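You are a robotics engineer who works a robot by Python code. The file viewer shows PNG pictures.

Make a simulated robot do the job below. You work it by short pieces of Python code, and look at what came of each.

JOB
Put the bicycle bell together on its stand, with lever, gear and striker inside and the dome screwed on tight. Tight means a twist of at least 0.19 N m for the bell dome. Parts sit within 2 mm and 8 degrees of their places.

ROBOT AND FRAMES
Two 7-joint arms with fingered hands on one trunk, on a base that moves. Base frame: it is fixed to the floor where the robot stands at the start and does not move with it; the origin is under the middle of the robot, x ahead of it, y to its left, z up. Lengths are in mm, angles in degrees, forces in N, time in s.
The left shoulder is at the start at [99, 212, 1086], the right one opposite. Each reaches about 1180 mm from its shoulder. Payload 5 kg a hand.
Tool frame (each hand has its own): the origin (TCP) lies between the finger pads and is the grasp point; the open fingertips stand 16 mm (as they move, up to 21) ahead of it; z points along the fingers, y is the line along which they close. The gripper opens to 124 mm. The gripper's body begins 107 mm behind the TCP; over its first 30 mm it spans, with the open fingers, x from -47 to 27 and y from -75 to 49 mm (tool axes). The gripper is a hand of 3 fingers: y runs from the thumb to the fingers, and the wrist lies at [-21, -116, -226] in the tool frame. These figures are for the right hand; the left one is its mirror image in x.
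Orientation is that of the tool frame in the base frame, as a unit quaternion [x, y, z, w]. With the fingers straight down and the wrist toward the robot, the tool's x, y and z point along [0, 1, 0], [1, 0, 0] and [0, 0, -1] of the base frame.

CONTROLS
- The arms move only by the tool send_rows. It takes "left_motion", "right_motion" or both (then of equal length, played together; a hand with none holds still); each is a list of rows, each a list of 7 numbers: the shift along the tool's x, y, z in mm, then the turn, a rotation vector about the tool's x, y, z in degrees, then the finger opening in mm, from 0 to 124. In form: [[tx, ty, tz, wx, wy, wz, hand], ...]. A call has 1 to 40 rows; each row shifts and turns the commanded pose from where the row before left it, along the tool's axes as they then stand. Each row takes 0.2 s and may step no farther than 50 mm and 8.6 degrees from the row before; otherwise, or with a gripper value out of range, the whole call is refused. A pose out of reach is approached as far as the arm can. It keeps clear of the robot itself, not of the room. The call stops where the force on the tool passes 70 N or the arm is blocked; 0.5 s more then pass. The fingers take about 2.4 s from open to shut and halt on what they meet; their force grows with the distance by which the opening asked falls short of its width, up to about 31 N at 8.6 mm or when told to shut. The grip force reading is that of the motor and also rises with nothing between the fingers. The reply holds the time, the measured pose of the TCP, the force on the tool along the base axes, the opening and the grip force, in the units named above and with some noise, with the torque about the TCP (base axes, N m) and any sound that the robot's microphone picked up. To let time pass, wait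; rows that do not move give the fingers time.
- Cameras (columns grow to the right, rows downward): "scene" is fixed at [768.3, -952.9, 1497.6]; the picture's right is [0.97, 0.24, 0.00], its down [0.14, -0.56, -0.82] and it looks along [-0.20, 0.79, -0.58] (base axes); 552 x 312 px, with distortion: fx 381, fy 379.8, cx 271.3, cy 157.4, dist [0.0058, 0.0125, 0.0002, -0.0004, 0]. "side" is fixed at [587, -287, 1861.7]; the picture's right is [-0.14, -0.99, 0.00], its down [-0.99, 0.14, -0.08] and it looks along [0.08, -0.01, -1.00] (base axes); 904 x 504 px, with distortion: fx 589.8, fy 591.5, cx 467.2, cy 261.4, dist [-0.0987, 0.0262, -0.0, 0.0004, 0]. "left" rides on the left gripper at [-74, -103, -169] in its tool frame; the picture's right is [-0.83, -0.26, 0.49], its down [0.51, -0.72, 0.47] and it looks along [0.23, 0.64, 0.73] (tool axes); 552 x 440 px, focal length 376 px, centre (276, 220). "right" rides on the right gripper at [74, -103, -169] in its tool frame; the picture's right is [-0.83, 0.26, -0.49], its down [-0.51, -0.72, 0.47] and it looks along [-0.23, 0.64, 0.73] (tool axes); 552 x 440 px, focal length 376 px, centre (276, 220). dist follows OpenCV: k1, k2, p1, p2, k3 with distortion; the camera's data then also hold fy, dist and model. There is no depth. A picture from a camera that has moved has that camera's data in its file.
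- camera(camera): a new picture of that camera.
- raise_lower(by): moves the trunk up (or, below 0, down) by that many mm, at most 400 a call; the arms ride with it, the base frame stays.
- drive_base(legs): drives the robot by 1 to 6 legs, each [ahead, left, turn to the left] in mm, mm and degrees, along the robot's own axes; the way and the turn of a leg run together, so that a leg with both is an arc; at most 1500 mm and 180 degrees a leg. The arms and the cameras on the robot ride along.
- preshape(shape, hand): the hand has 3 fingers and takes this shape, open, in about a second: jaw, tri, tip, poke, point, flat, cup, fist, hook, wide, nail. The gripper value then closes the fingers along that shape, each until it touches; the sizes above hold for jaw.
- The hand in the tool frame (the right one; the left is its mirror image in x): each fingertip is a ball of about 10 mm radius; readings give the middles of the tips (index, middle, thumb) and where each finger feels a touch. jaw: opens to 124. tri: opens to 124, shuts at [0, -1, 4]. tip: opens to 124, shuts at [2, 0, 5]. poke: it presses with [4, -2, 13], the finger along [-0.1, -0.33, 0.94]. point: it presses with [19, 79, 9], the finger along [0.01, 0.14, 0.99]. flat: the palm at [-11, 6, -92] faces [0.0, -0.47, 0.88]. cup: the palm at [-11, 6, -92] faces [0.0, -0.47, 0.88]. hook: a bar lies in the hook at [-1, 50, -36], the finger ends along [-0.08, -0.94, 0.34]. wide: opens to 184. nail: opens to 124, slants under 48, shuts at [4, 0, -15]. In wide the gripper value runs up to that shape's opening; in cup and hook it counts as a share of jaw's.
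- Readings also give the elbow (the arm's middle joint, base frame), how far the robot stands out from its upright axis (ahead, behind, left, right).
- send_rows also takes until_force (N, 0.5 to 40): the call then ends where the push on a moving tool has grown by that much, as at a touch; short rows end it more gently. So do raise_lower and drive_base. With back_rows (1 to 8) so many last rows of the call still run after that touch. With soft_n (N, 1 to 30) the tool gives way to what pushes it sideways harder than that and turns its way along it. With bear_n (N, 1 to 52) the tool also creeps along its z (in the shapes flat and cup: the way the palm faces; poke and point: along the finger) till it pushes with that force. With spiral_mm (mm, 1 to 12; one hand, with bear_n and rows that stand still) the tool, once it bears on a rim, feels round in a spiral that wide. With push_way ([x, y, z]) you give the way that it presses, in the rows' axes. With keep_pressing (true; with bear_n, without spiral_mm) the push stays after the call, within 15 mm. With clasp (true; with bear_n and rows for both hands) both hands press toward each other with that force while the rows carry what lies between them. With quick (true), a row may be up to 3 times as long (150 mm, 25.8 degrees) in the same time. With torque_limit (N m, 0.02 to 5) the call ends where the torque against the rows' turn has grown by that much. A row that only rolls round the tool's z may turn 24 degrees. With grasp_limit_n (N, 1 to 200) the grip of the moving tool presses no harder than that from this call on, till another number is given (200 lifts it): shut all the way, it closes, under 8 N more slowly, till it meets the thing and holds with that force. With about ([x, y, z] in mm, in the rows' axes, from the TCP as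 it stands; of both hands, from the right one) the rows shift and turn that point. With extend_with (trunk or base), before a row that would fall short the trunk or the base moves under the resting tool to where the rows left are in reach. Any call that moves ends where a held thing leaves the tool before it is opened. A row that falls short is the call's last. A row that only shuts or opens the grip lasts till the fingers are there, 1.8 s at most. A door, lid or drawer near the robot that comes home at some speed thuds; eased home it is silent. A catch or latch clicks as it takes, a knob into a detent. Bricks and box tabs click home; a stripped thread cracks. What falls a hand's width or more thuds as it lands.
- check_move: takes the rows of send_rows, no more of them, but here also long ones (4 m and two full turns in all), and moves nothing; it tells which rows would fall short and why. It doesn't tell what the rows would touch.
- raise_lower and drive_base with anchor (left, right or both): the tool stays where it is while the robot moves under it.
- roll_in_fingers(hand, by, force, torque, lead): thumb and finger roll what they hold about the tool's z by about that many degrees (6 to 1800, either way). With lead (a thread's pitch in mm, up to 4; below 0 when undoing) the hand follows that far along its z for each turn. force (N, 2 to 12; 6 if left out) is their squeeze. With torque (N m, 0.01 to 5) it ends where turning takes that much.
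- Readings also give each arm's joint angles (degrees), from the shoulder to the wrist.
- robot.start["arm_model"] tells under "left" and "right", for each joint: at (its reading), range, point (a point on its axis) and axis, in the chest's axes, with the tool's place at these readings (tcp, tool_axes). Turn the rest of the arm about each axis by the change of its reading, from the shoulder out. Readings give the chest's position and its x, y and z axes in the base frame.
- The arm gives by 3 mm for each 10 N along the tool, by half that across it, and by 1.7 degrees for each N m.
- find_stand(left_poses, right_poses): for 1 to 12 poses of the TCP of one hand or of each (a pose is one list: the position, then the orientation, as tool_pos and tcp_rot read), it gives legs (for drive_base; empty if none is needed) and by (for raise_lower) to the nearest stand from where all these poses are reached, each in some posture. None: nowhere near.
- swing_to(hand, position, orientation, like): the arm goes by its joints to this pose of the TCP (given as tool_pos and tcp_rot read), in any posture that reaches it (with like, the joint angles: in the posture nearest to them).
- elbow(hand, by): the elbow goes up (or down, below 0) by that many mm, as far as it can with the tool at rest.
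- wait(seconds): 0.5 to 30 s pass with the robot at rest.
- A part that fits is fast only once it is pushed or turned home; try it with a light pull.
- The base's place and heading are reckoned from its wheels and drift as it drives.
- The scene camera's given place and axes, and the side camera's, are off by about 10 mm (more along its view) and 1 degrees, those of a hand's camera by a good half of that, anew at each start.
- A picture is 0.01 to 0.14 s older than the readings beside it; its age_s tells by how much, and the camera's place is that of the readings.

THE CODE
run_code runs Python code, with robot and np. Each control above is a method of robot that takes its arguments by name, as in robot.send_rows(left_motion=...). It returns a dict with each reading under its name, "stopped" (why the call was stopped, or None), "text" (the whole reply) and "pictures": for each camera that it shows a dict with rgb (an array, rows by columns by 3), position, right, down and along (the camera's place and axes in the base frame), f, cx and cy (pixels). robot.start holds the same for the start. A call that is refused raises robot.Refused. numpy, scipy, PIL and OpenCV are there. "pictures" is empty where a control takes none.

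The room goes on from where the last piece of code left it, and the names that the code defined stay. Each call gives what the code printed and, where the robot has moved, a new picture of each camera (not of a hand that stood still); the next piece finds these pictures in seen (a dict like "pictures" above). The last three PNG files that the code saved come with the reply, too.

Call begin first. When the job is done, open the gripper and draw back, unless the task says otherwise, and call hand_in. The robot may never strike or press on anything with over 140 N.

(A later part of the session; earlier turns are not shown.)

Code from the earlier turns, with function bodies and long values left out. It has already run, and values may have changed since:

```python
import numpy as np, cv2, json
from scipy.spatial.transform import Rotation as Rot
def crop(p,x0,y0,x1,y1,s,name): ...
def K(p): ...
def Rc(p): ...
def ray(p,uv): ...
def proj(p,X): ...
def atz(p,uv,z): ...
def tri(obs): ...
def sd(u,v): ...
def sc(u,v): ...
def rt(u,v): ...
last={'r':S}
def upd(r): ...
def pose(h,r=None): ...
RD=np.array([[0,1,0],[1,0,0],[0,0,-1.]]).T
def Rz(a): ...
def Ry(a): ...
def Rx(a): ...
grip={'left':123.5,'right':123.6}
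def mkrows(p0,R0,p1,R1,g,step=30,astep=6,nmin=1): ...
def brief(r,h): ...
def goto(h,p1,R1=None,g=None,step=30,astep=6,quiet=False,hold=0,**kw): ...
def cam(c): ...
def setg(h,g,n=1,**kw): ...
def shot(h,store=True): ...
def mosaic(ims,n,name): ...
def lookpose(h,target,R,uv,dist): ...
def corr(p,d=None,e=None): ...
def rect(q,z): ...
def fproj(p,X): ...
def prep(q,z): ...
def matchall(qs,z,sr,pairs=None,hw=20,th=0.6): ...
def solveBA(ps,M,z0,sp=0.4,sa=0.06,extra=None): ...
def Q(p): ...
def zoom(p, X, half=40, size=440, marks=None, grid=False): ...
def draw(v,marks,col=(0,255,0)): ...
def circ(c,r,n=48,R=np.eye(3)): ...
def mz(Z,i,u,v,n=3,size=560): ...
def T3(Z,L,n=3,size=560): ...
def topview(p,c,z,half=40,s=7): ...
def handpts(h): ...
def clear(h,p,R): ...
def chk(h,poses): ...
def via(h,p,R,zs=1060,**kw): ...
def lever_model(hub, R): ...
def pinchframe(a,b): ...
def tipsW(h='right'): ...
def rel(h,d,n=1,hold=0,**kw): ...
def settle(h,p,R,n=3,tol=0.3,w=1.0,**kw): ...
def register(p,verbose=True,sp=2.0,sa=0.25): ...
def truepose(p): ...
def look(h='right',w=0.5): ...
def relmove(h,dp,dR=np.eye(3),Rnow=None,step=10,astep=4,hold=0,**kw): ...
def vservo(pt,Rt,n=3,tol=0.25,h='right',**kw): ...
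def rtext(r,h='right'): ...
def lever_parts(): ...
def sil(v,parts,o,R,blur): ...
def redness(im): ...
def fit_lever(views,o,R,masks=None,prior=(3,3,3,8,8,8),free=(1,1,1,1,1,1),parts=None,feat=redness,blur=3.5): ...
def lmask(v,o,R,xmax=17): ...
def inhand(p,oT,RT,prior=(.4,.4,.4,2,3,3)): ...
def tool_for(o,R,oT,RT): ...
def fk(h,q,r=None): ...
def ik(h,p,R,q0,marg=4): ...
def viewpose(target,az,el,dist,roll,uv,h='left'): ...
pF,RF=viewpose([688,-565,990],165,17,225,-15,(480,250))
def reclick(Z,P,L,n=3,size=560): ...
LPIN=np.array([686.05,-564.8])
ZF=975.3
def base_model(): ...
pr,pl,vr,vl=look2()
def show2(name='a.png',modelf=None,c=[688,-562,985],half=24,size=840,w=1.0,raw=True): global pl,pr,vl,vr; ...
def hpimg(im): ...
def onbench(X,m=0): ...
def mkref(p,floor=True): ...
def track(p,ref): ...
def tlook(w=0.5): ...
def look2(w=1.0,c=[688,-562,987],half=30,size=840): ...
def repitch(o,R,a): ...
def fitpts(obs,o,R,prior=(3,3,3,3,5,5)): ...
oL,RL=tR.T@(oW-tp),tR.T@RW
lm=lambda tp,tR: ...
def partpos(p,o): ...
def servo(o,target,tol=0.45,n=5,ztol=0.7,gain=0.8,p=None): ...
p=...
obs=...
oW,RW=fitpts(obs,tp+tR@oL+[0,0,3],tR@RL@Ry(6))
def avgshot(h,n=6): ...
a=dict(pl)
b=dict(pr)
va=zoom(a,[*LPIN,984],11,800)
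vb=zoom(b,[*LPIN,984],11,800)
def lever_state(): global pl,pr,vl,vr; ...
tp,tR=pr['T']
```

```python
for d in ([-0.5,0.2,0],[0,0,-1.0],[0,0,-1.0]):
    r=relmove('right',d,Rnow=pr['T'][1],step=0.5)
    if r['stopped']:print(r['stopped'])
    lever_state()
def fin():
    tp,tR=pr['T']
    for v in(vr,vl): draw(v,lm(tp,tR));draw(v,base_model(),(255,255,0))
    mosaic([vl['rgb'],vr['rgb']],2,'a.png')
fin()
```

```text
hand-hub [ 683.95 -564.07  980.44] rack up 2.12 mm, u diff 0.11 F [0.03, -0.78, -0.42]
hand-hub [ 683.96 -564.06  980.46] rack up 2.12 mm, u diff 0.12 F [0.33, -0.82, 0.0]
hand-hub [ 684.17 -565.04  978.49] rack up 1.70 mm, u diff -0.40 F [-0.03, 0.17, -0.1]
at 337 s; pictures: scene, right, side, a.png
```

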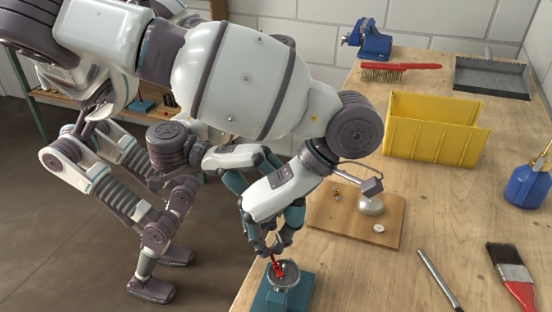

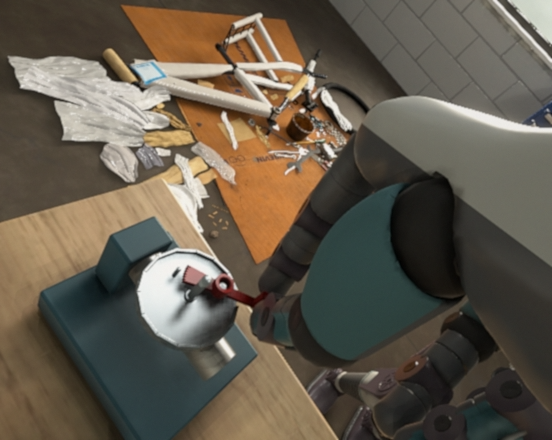

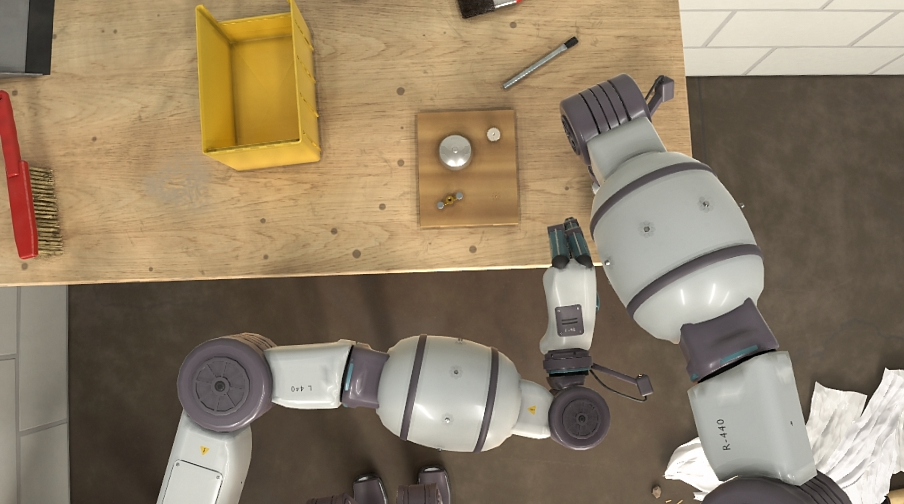

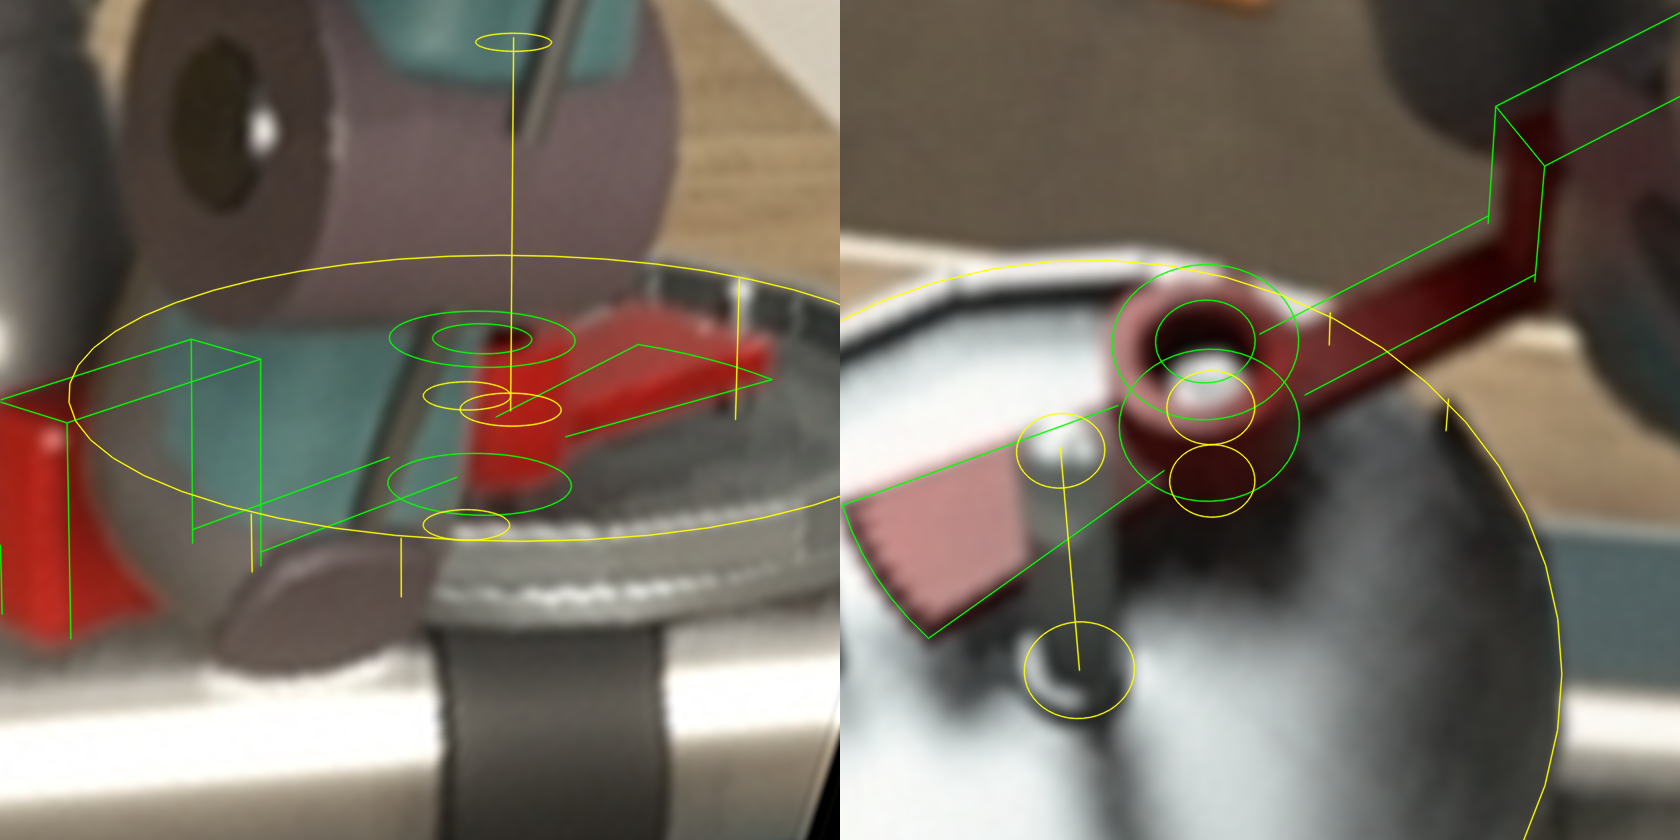

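```python
for d in ([0.2,0.2,-1.3],[0,0.2,-1.2],[0,0,-1.0]):
    r=relmove('right',d,Rnow=pr['T'][1],step=0.5)
    if r['stopped']:print(r['stopped'])
    up=lever_state()
    if last['r']['right_mean force'][2]>2 or up>3.5:break
fin();print(last['r'].get('right_touch'))
```

```text
hand-hub [ 684.82 -563.8   977.39] rack up 1.65 mm, u diff 0.55 F [-0.11, -0.46, 0.24]
hand-hub [ 683.99 -563.62  975.88] rack up 4.38 mm, u diff 0.77 F [0.09, -0.42, -0.14]
[[3.1, 0.4, 5.1], None, [1.3, -4.8, 4.1]]
at 342 s; pictures: scene, side, a.png
```

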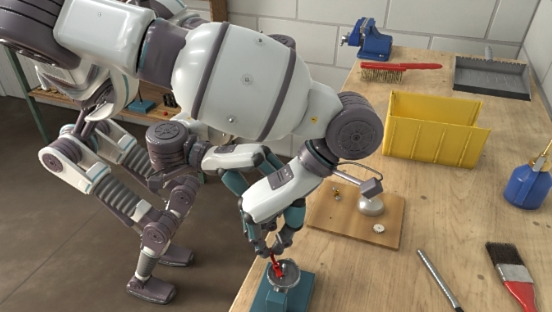

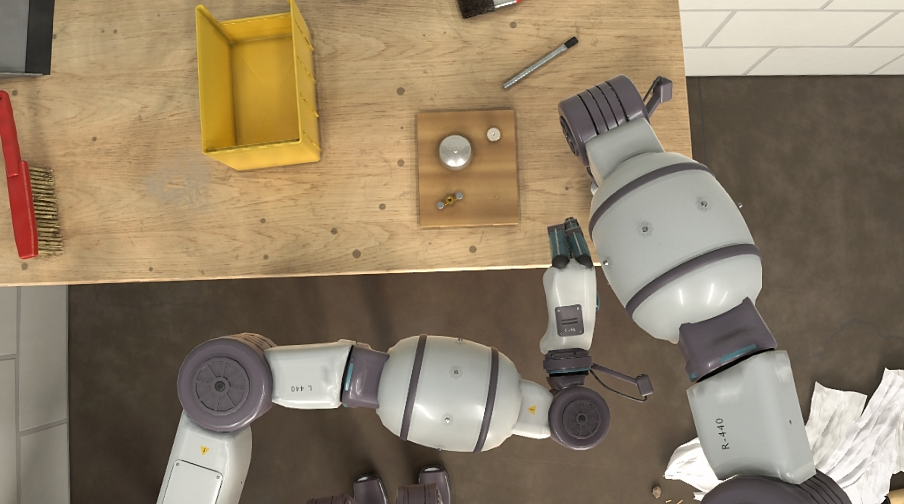

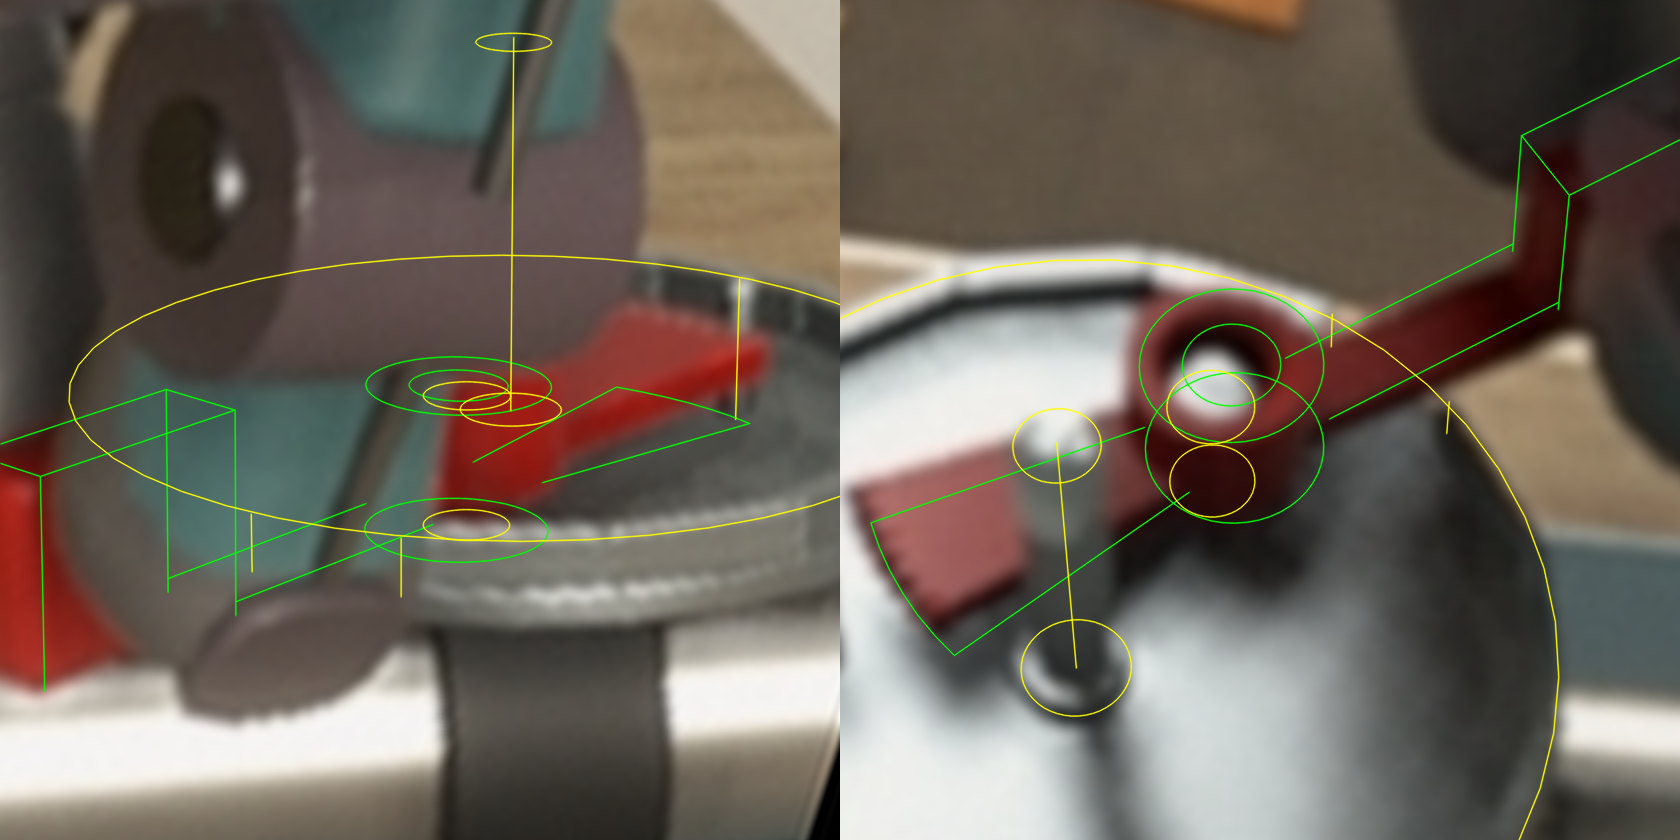

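```python
for d in ([0.6,-1.0,0],[0.2,-0.3,-0.5]):
    r=relmove('right',d,Rnow=pr['T'][1],step=0.5)
    if r['stopped']:print(r['stopped'])
    up=lever_state()
fin();print(last['r'].get('right_touch'))
```

```text
hand-hub [ 683.97 -564.72  976.24] rack up 2.58 mm, u diff -0.11 F [0.18, -0.08, -0.24]
hand-hub [ 683.97 -564.73  976.15] rack up 2.71 mm, u diff -0.40 F [0.06, 0.33, 0.01]
[[1.5, 2.0, 5.5], None, [0.9, -4.0, 4.2]]
at 346 s; pictures: scene, side, a.png
```

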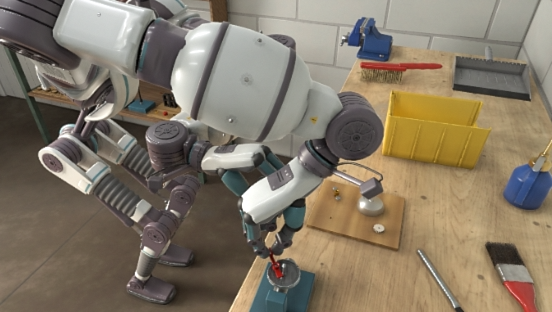

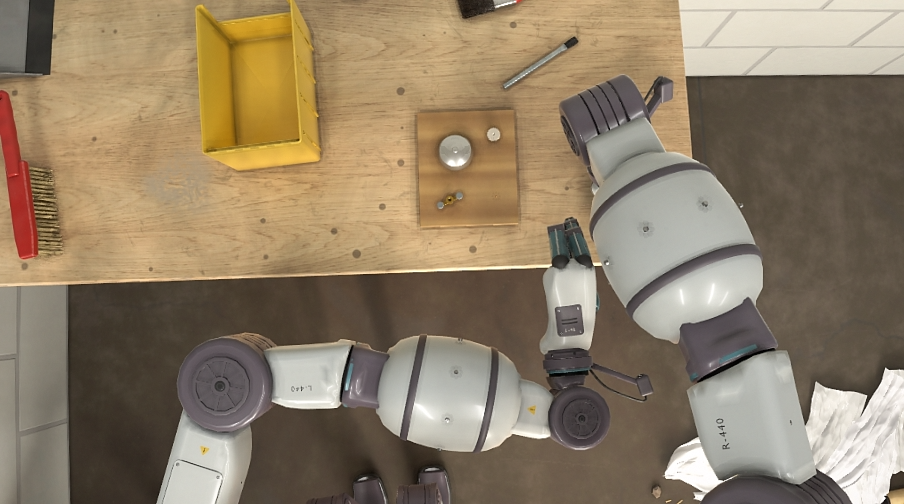

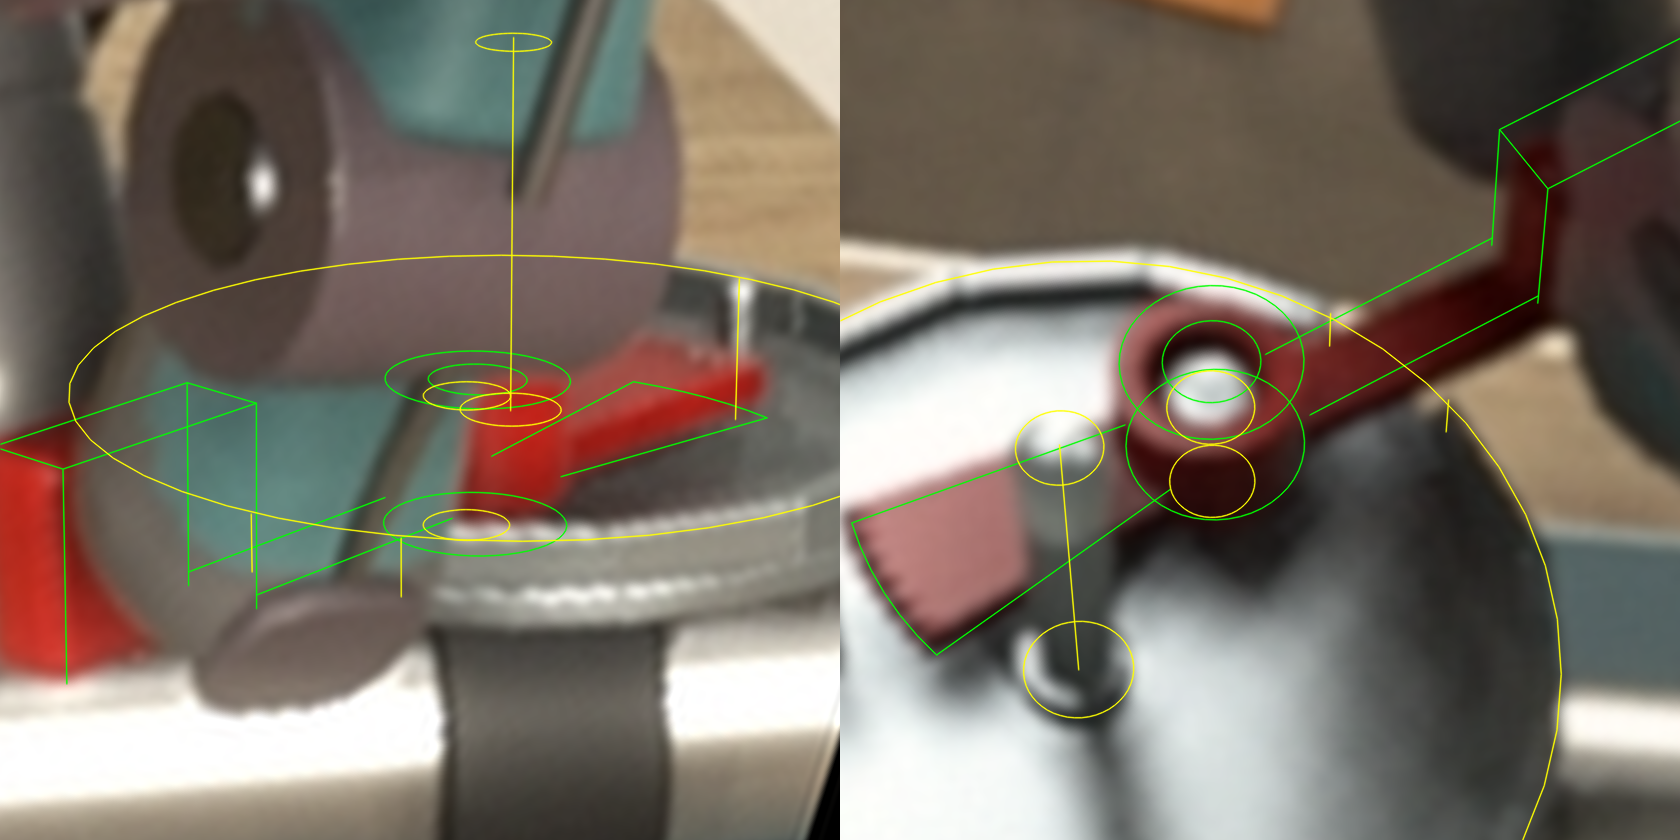

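```python
r=relmove('right',[0.4,-0.2,-0.9],Rnow=pr['T'][1],step=0.5);lever_state()
r=setg('right',18,3);print(r['right_grip_width'],r.get('right_touch'),r['stopped'])
r=relmove('right',[0,0,30],step=3);brief(r,'right')
pr,pl,vr,vl=look2(1.0,[686,-562,982],30,840)
for v in(vr,vl): draw(v,lever_model([*LPIN,ZF],Rz(124)));draw(v,base_model(),(255,255,0))
mosaic([vl['rgb'],vr['rgb'],vl['raw'],vr['raw']],2,'a.png')
```

```text
hand-hub [ 684.21 -565.46  976.3 ] rack up 2.16 mm, u diff -1.21 F [-0.23, 0.66, -0.4]
17.2 None None
right t 352.3 pos [ 668.3 -540.5 1021.9] z [-0.04 -0.01 -1.  ] yaw -154.2 F [0.6, 0.3, 0.5] T [-0.05, -0.05, 0.0] w 17.2 gf 0.0 stop None
at 354 s; pictures: scene, right, side, a.png
```

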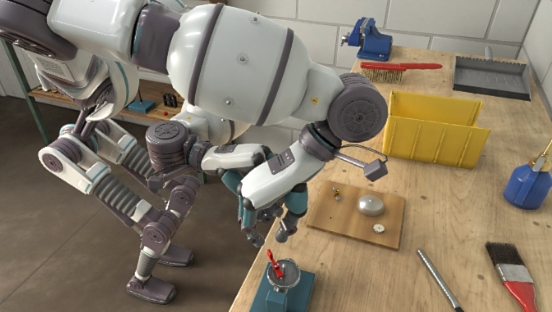

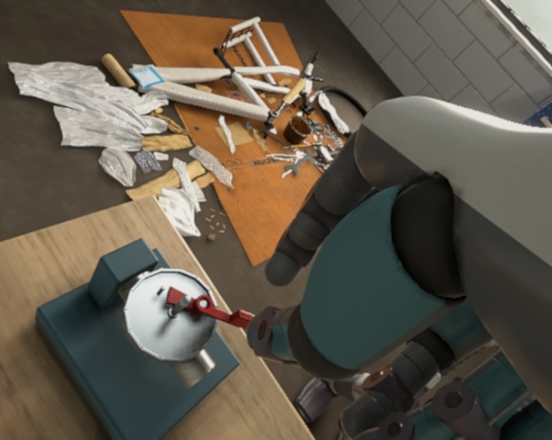

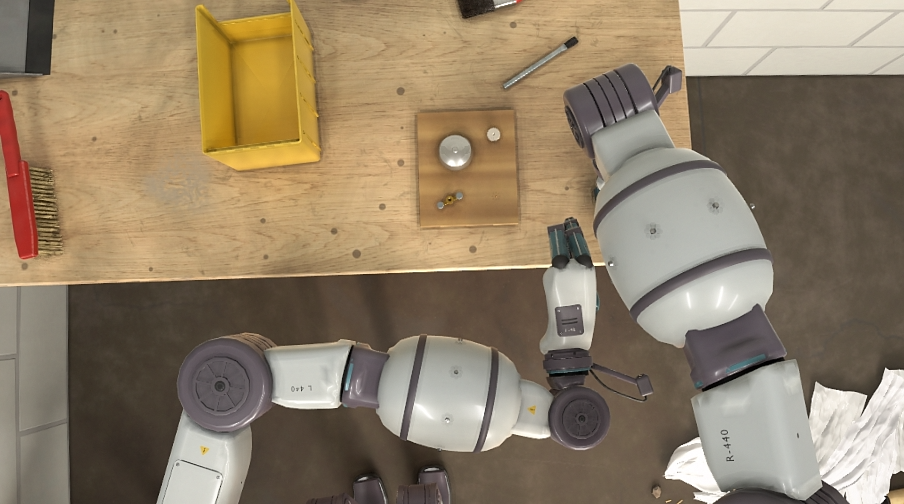

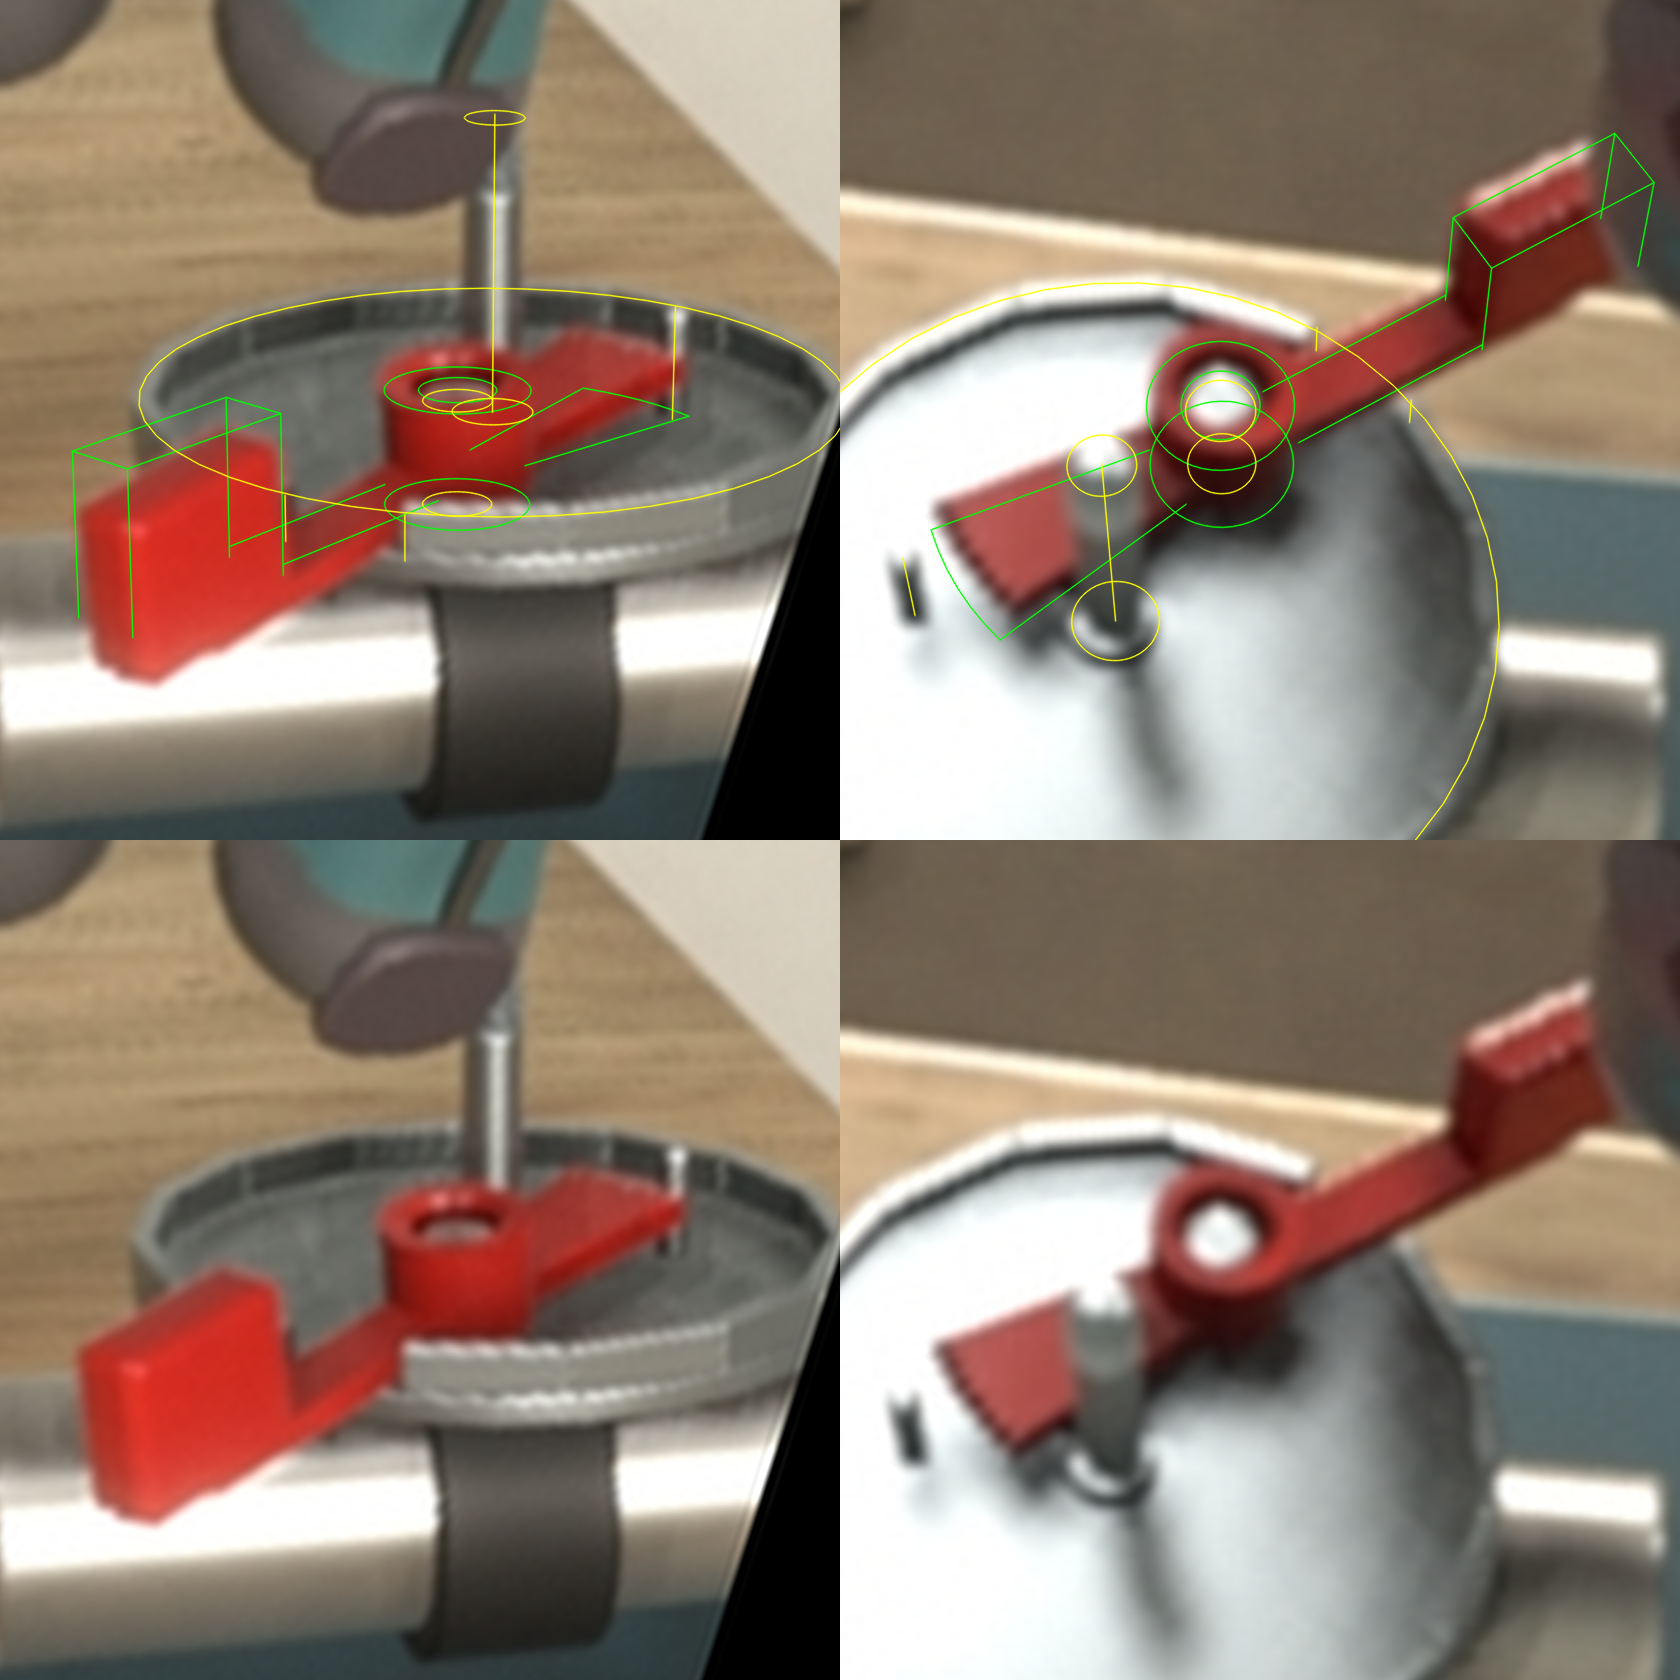

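```python
r=setg('right',40,3);p=tlook(1.0);tp,tR=p['T'];ti=np.array(p['tips'][0]);print(p['tips'])
hubtop=np.array([*LPIN,984.5])+Rz(124)@[-0.5,0,0]
r=relmove('right',np.array([hubtop[0],hubtop[1],1014])-(tp+tR@ti),Rnow=tR,step=5)
r=relmove('right',[0,0,-12],step=2,until_force=3)
p=servo(ti,hubtop+[0,0,15],tol=0.8,n=2,ztol=1.5)
r=relmove('right',[0,0,-9],step=0.5,until_force=3);rtext(r);print(r['stopped'])
pr,pl,vr,vl=look2(1.0,[686,-562,982],30,840);print(partpos(pr,ti),last['r']['right_mean force'])
for v in(vr,vl): draw(v,lever_model([*LPIN,ZF],Rz(124)))
mosaic([vl['rgb'],vr['rgb']],2,'a.png')
```

```text
[[0.8, 29.7, 4.8], [-12.5, -4.5, -56.9], [0.6, -30.8, 4.5]]
   at [ 686.44 -565.81 1000.85] err [-0.11  0.59 -1.35] F [0.14, 0.05, 0.03]
t: 365.4
right_tool_pos: [713.2, -552.0, 998.3]
right_tcp_rot: [0.846, -0.532, -0.016, 0.014]
right_wrist_force: [-0.1, -0.3, 0.7]
right_wrist_torque: [-0.01, -0.01, -0.03]
right_grip_width: 37.8
right_grip_force: 0.0
right_shape: tip
right_fingertips: [[0.8, 29.7, 4.8], [-12.5, -4.5, -56.9], [0.6, -30.8, 4.5]]
right_touch: [[4.8, 32.6, 16.3], -, -]
right_joint angles: [-9.6, 141.4, 21.2, 73.8, 122.6, -108.0, 160.0]
right_elbow: [393.6, -497.0, 1340.1]
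right joints allow a turn about the tool's z of: [20.0, -320.0]
stopped in row 18 (right hand): the force on the tool changed by as much as was asked; the commanded pose now lies on the row's line, as far along as the tool got
stopped in row 18 (right hand): the force on the tool changed by as much as was asked; the commanded pose now lies on the row's line, as far along as the tool got
[ 685.62 -565.49  992.53] [-0.06, -0.48, 0.47]
at 367 s; pictures: scene, right, side, a.png
```

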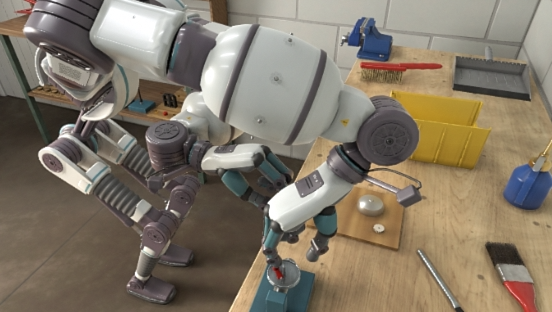

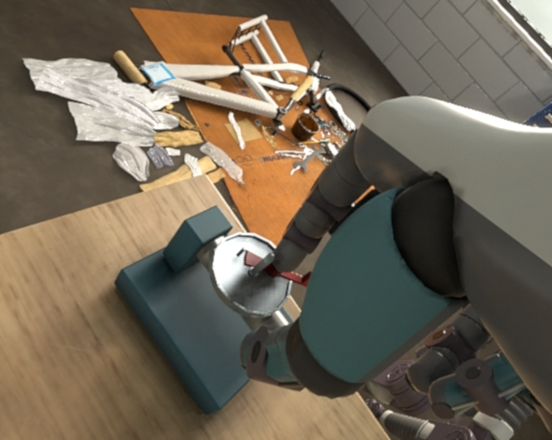

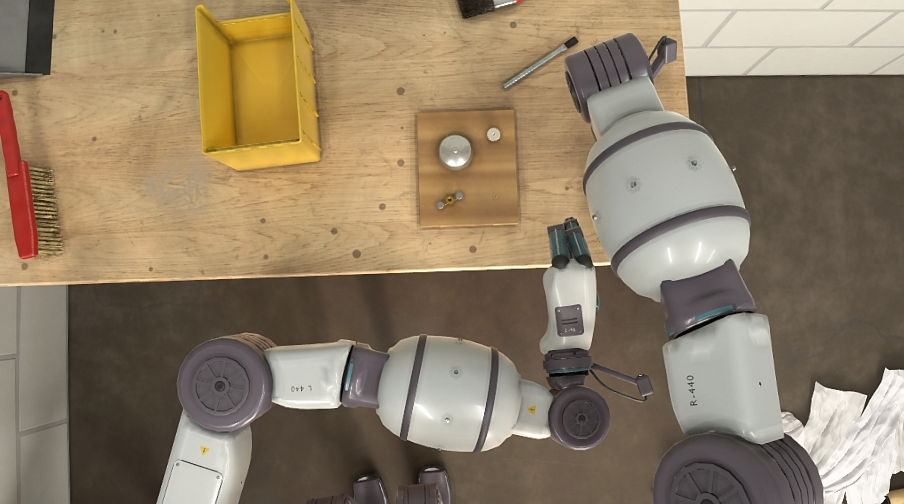

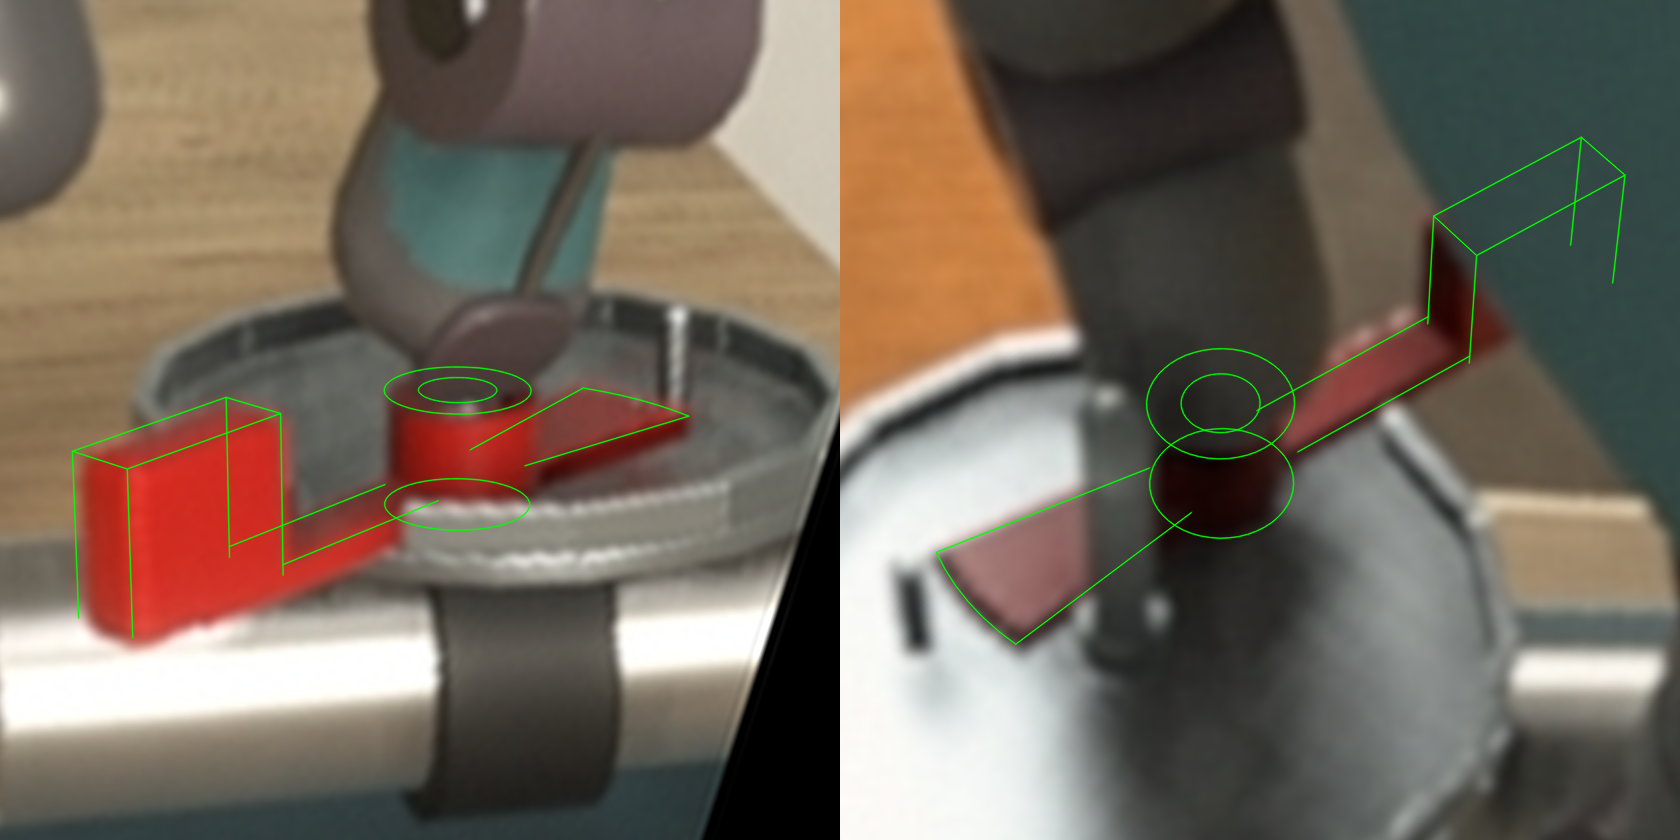

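```python
r=upd(robot.send_rows(right_motion=[[0,0,0,0,0,0,40]]*8,bear_n=5));rtext(r)
r=relmove('right',[0,0,8],step=1);r=relmove('right',[0,0,25],step=4);brief(r,'right')
pr,pl,vr,vl=look2(1.5,[686,-562,982],30,840)
for v in(vr,vl): draw(v,lever_model([*LPIN,ZF],Rz(124)))
mosaic([vl['rgb'],vr['rgb']],2,'a.png')
```

```text
t: 368.7
right_tool_pos: [712.1, -552.7, 998.1]
right_tcp_rot: [0.847, -0.531, -0.016, 0.016]
right_wrist_force: [0.3, 0.6, 3.7]
right_mean force: [0.32, 0.08, 4.27]
right_wrist_torque: [-0.07, 0.11, -0.05]
right_grip_width: 39.7
right_grip_force: 0.1
right_shape: tip
right_fingertips: [[0.5, 30.4, 4.7], [-12.5, -4.5, -56.9], [0.6, -30.8, 4.5]]
right_touch: [[4.1, 31.4, 16.0], -, -]
right_joint angles: [-9.8, 141.6, 21.1, 73.7, 122.5, -108.1, 160.0]
right_elbow: [394.4, -497.9, 1339.8]
right joints allow a turn about the tool's z of: [20.0, -320.0]
right t 372.5 pos [ 714.2 -553.1 1029.6] z [-0.04 -0.01 -1.  ] yaw -154.2 F [0.3, 0.4, -0.1] T [0.03, -0.02, 0.03] w 39.9 gf 0.0 stop None
at 375 s; pictures: scene, right, side, a.png
```

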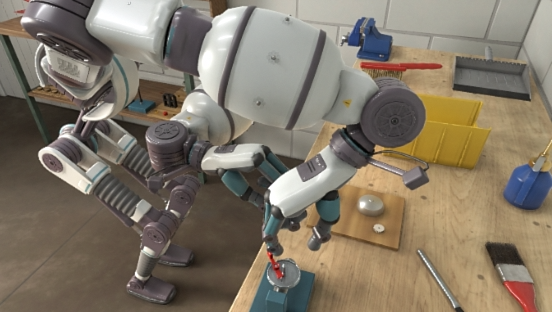

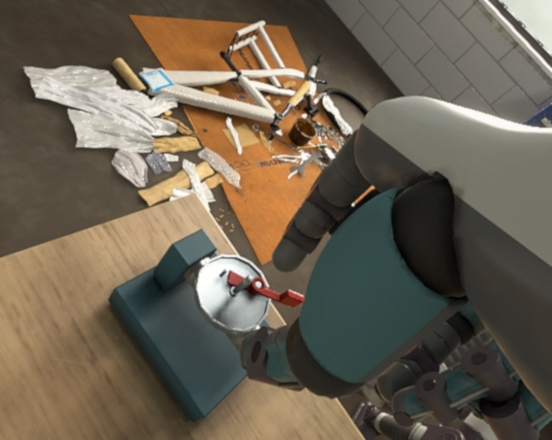

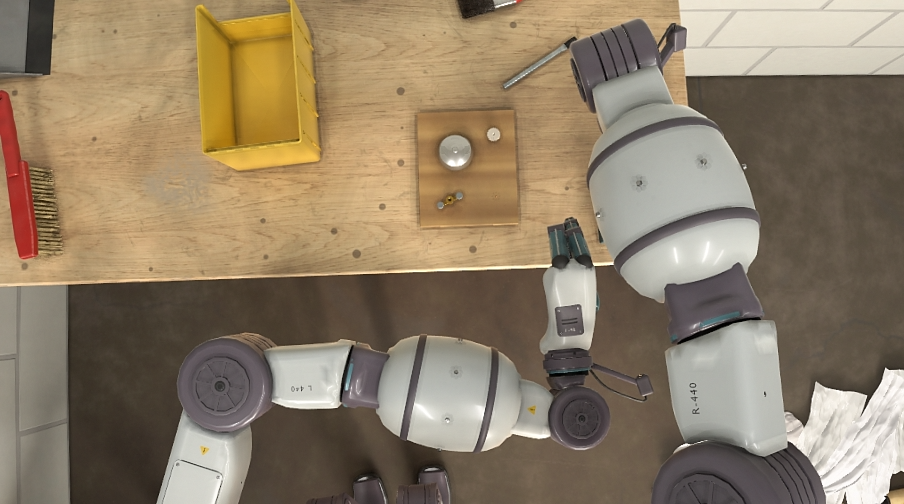

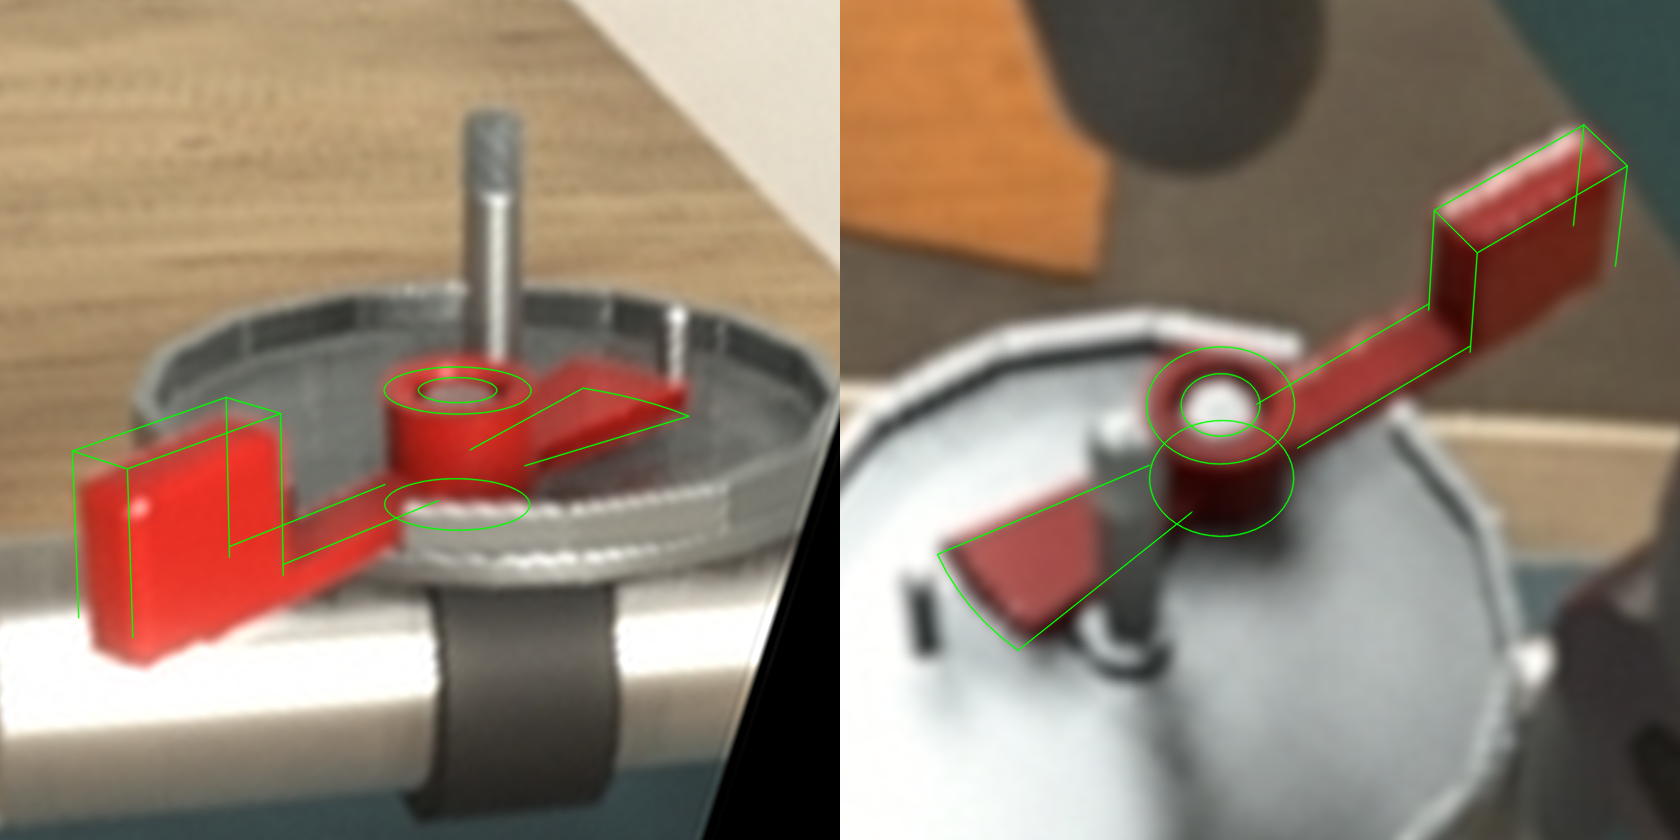

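```python
r=relmove('right',[40,0,50],step=15);brief(r,'right')
r=goto('left',[600,-300,1060],RF,step=20)
r=goto('left',[560,-150,1090],Rz(-40)@Ry(-50)@RD,step=25)
for a in(-100,-40,20):
    r=goto('right',[760,-520,1080],Rz(a)@RD,step=25,astep=8,quiet=True)
    if r['stopped']:print(r['stopped']);break
RG_=Rz(36)@RD;mG=np.array([1.4,-0.8,4.4])
gear0=np.array([858.0,-369.0,918.4])
grip['right']=36
r=goto('right',[850,-390,1020],RG_)
r=goto('right',gear0+[0,0,30]-RG_@mG,RG_,step=12)
p=look(w=1.0);pGh=p;print(p['T'][0],p['E'],p['tips'])
v=zoom(p,gear0,24,840);draw(v,[circ(gear0,11),gear0]);mosaic([v['rgb']],1,'a.png')
```

```text
right t 376.6 pos [ 754.2 -555.1 1077.4] z [-0.04 -0.01 -1.  ] yaw -154.2 F [-0.1, -0.9, 0.3] T [0.0, -0.02, 0.04] w 39.9 gf 0.1 stop None
left t 379.6 pos [ 600.9 -299.5 1059.6] z [ 0.73 -0.16 -0.66] yaw 10.1 F [0.1, 0.3, 0.9] T [-0.01, 0.02, -0.01] w 8.7 gf 0.0 stop None
left t 382.0 pos [ 565.1 -168.3 1085.2] z [ 0.61 -0.46 -0.64] yaw -33.8 F [-0.4, 0.3, 0.0] T [-0.01, 0.01, -0.01] w 8.7 gf 0.1 stop None
right t 390.9 pos [ 852.8 -387.1 1018.5] z [ 0. -0. -1.] yaw 35.8 F [-0.7, 0.4, -0.2] T [0.01, 0.03, -0.01] w 38.0 gf 0.1 stop None
right t 393.2 pos [ 859.4 -371.7  954.3] z [-0. -0. -1.] yaw 36.4 F [-0.6, 0.0, -0.1] T [0.0, -0.01, -0.03] w 38.0 gf 0.1 stop None
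[ 858.43 -371.12  954.19] [-0.27 -0.2   1.02 -0.01 -0.03  0.08] [[1.0, 27.9, 4.8], [-13.0, -4.6, -57.1], [-0.3, -29.1, 3.0]]
at 394 s; pictures: scene, right, left, side, a.png
```

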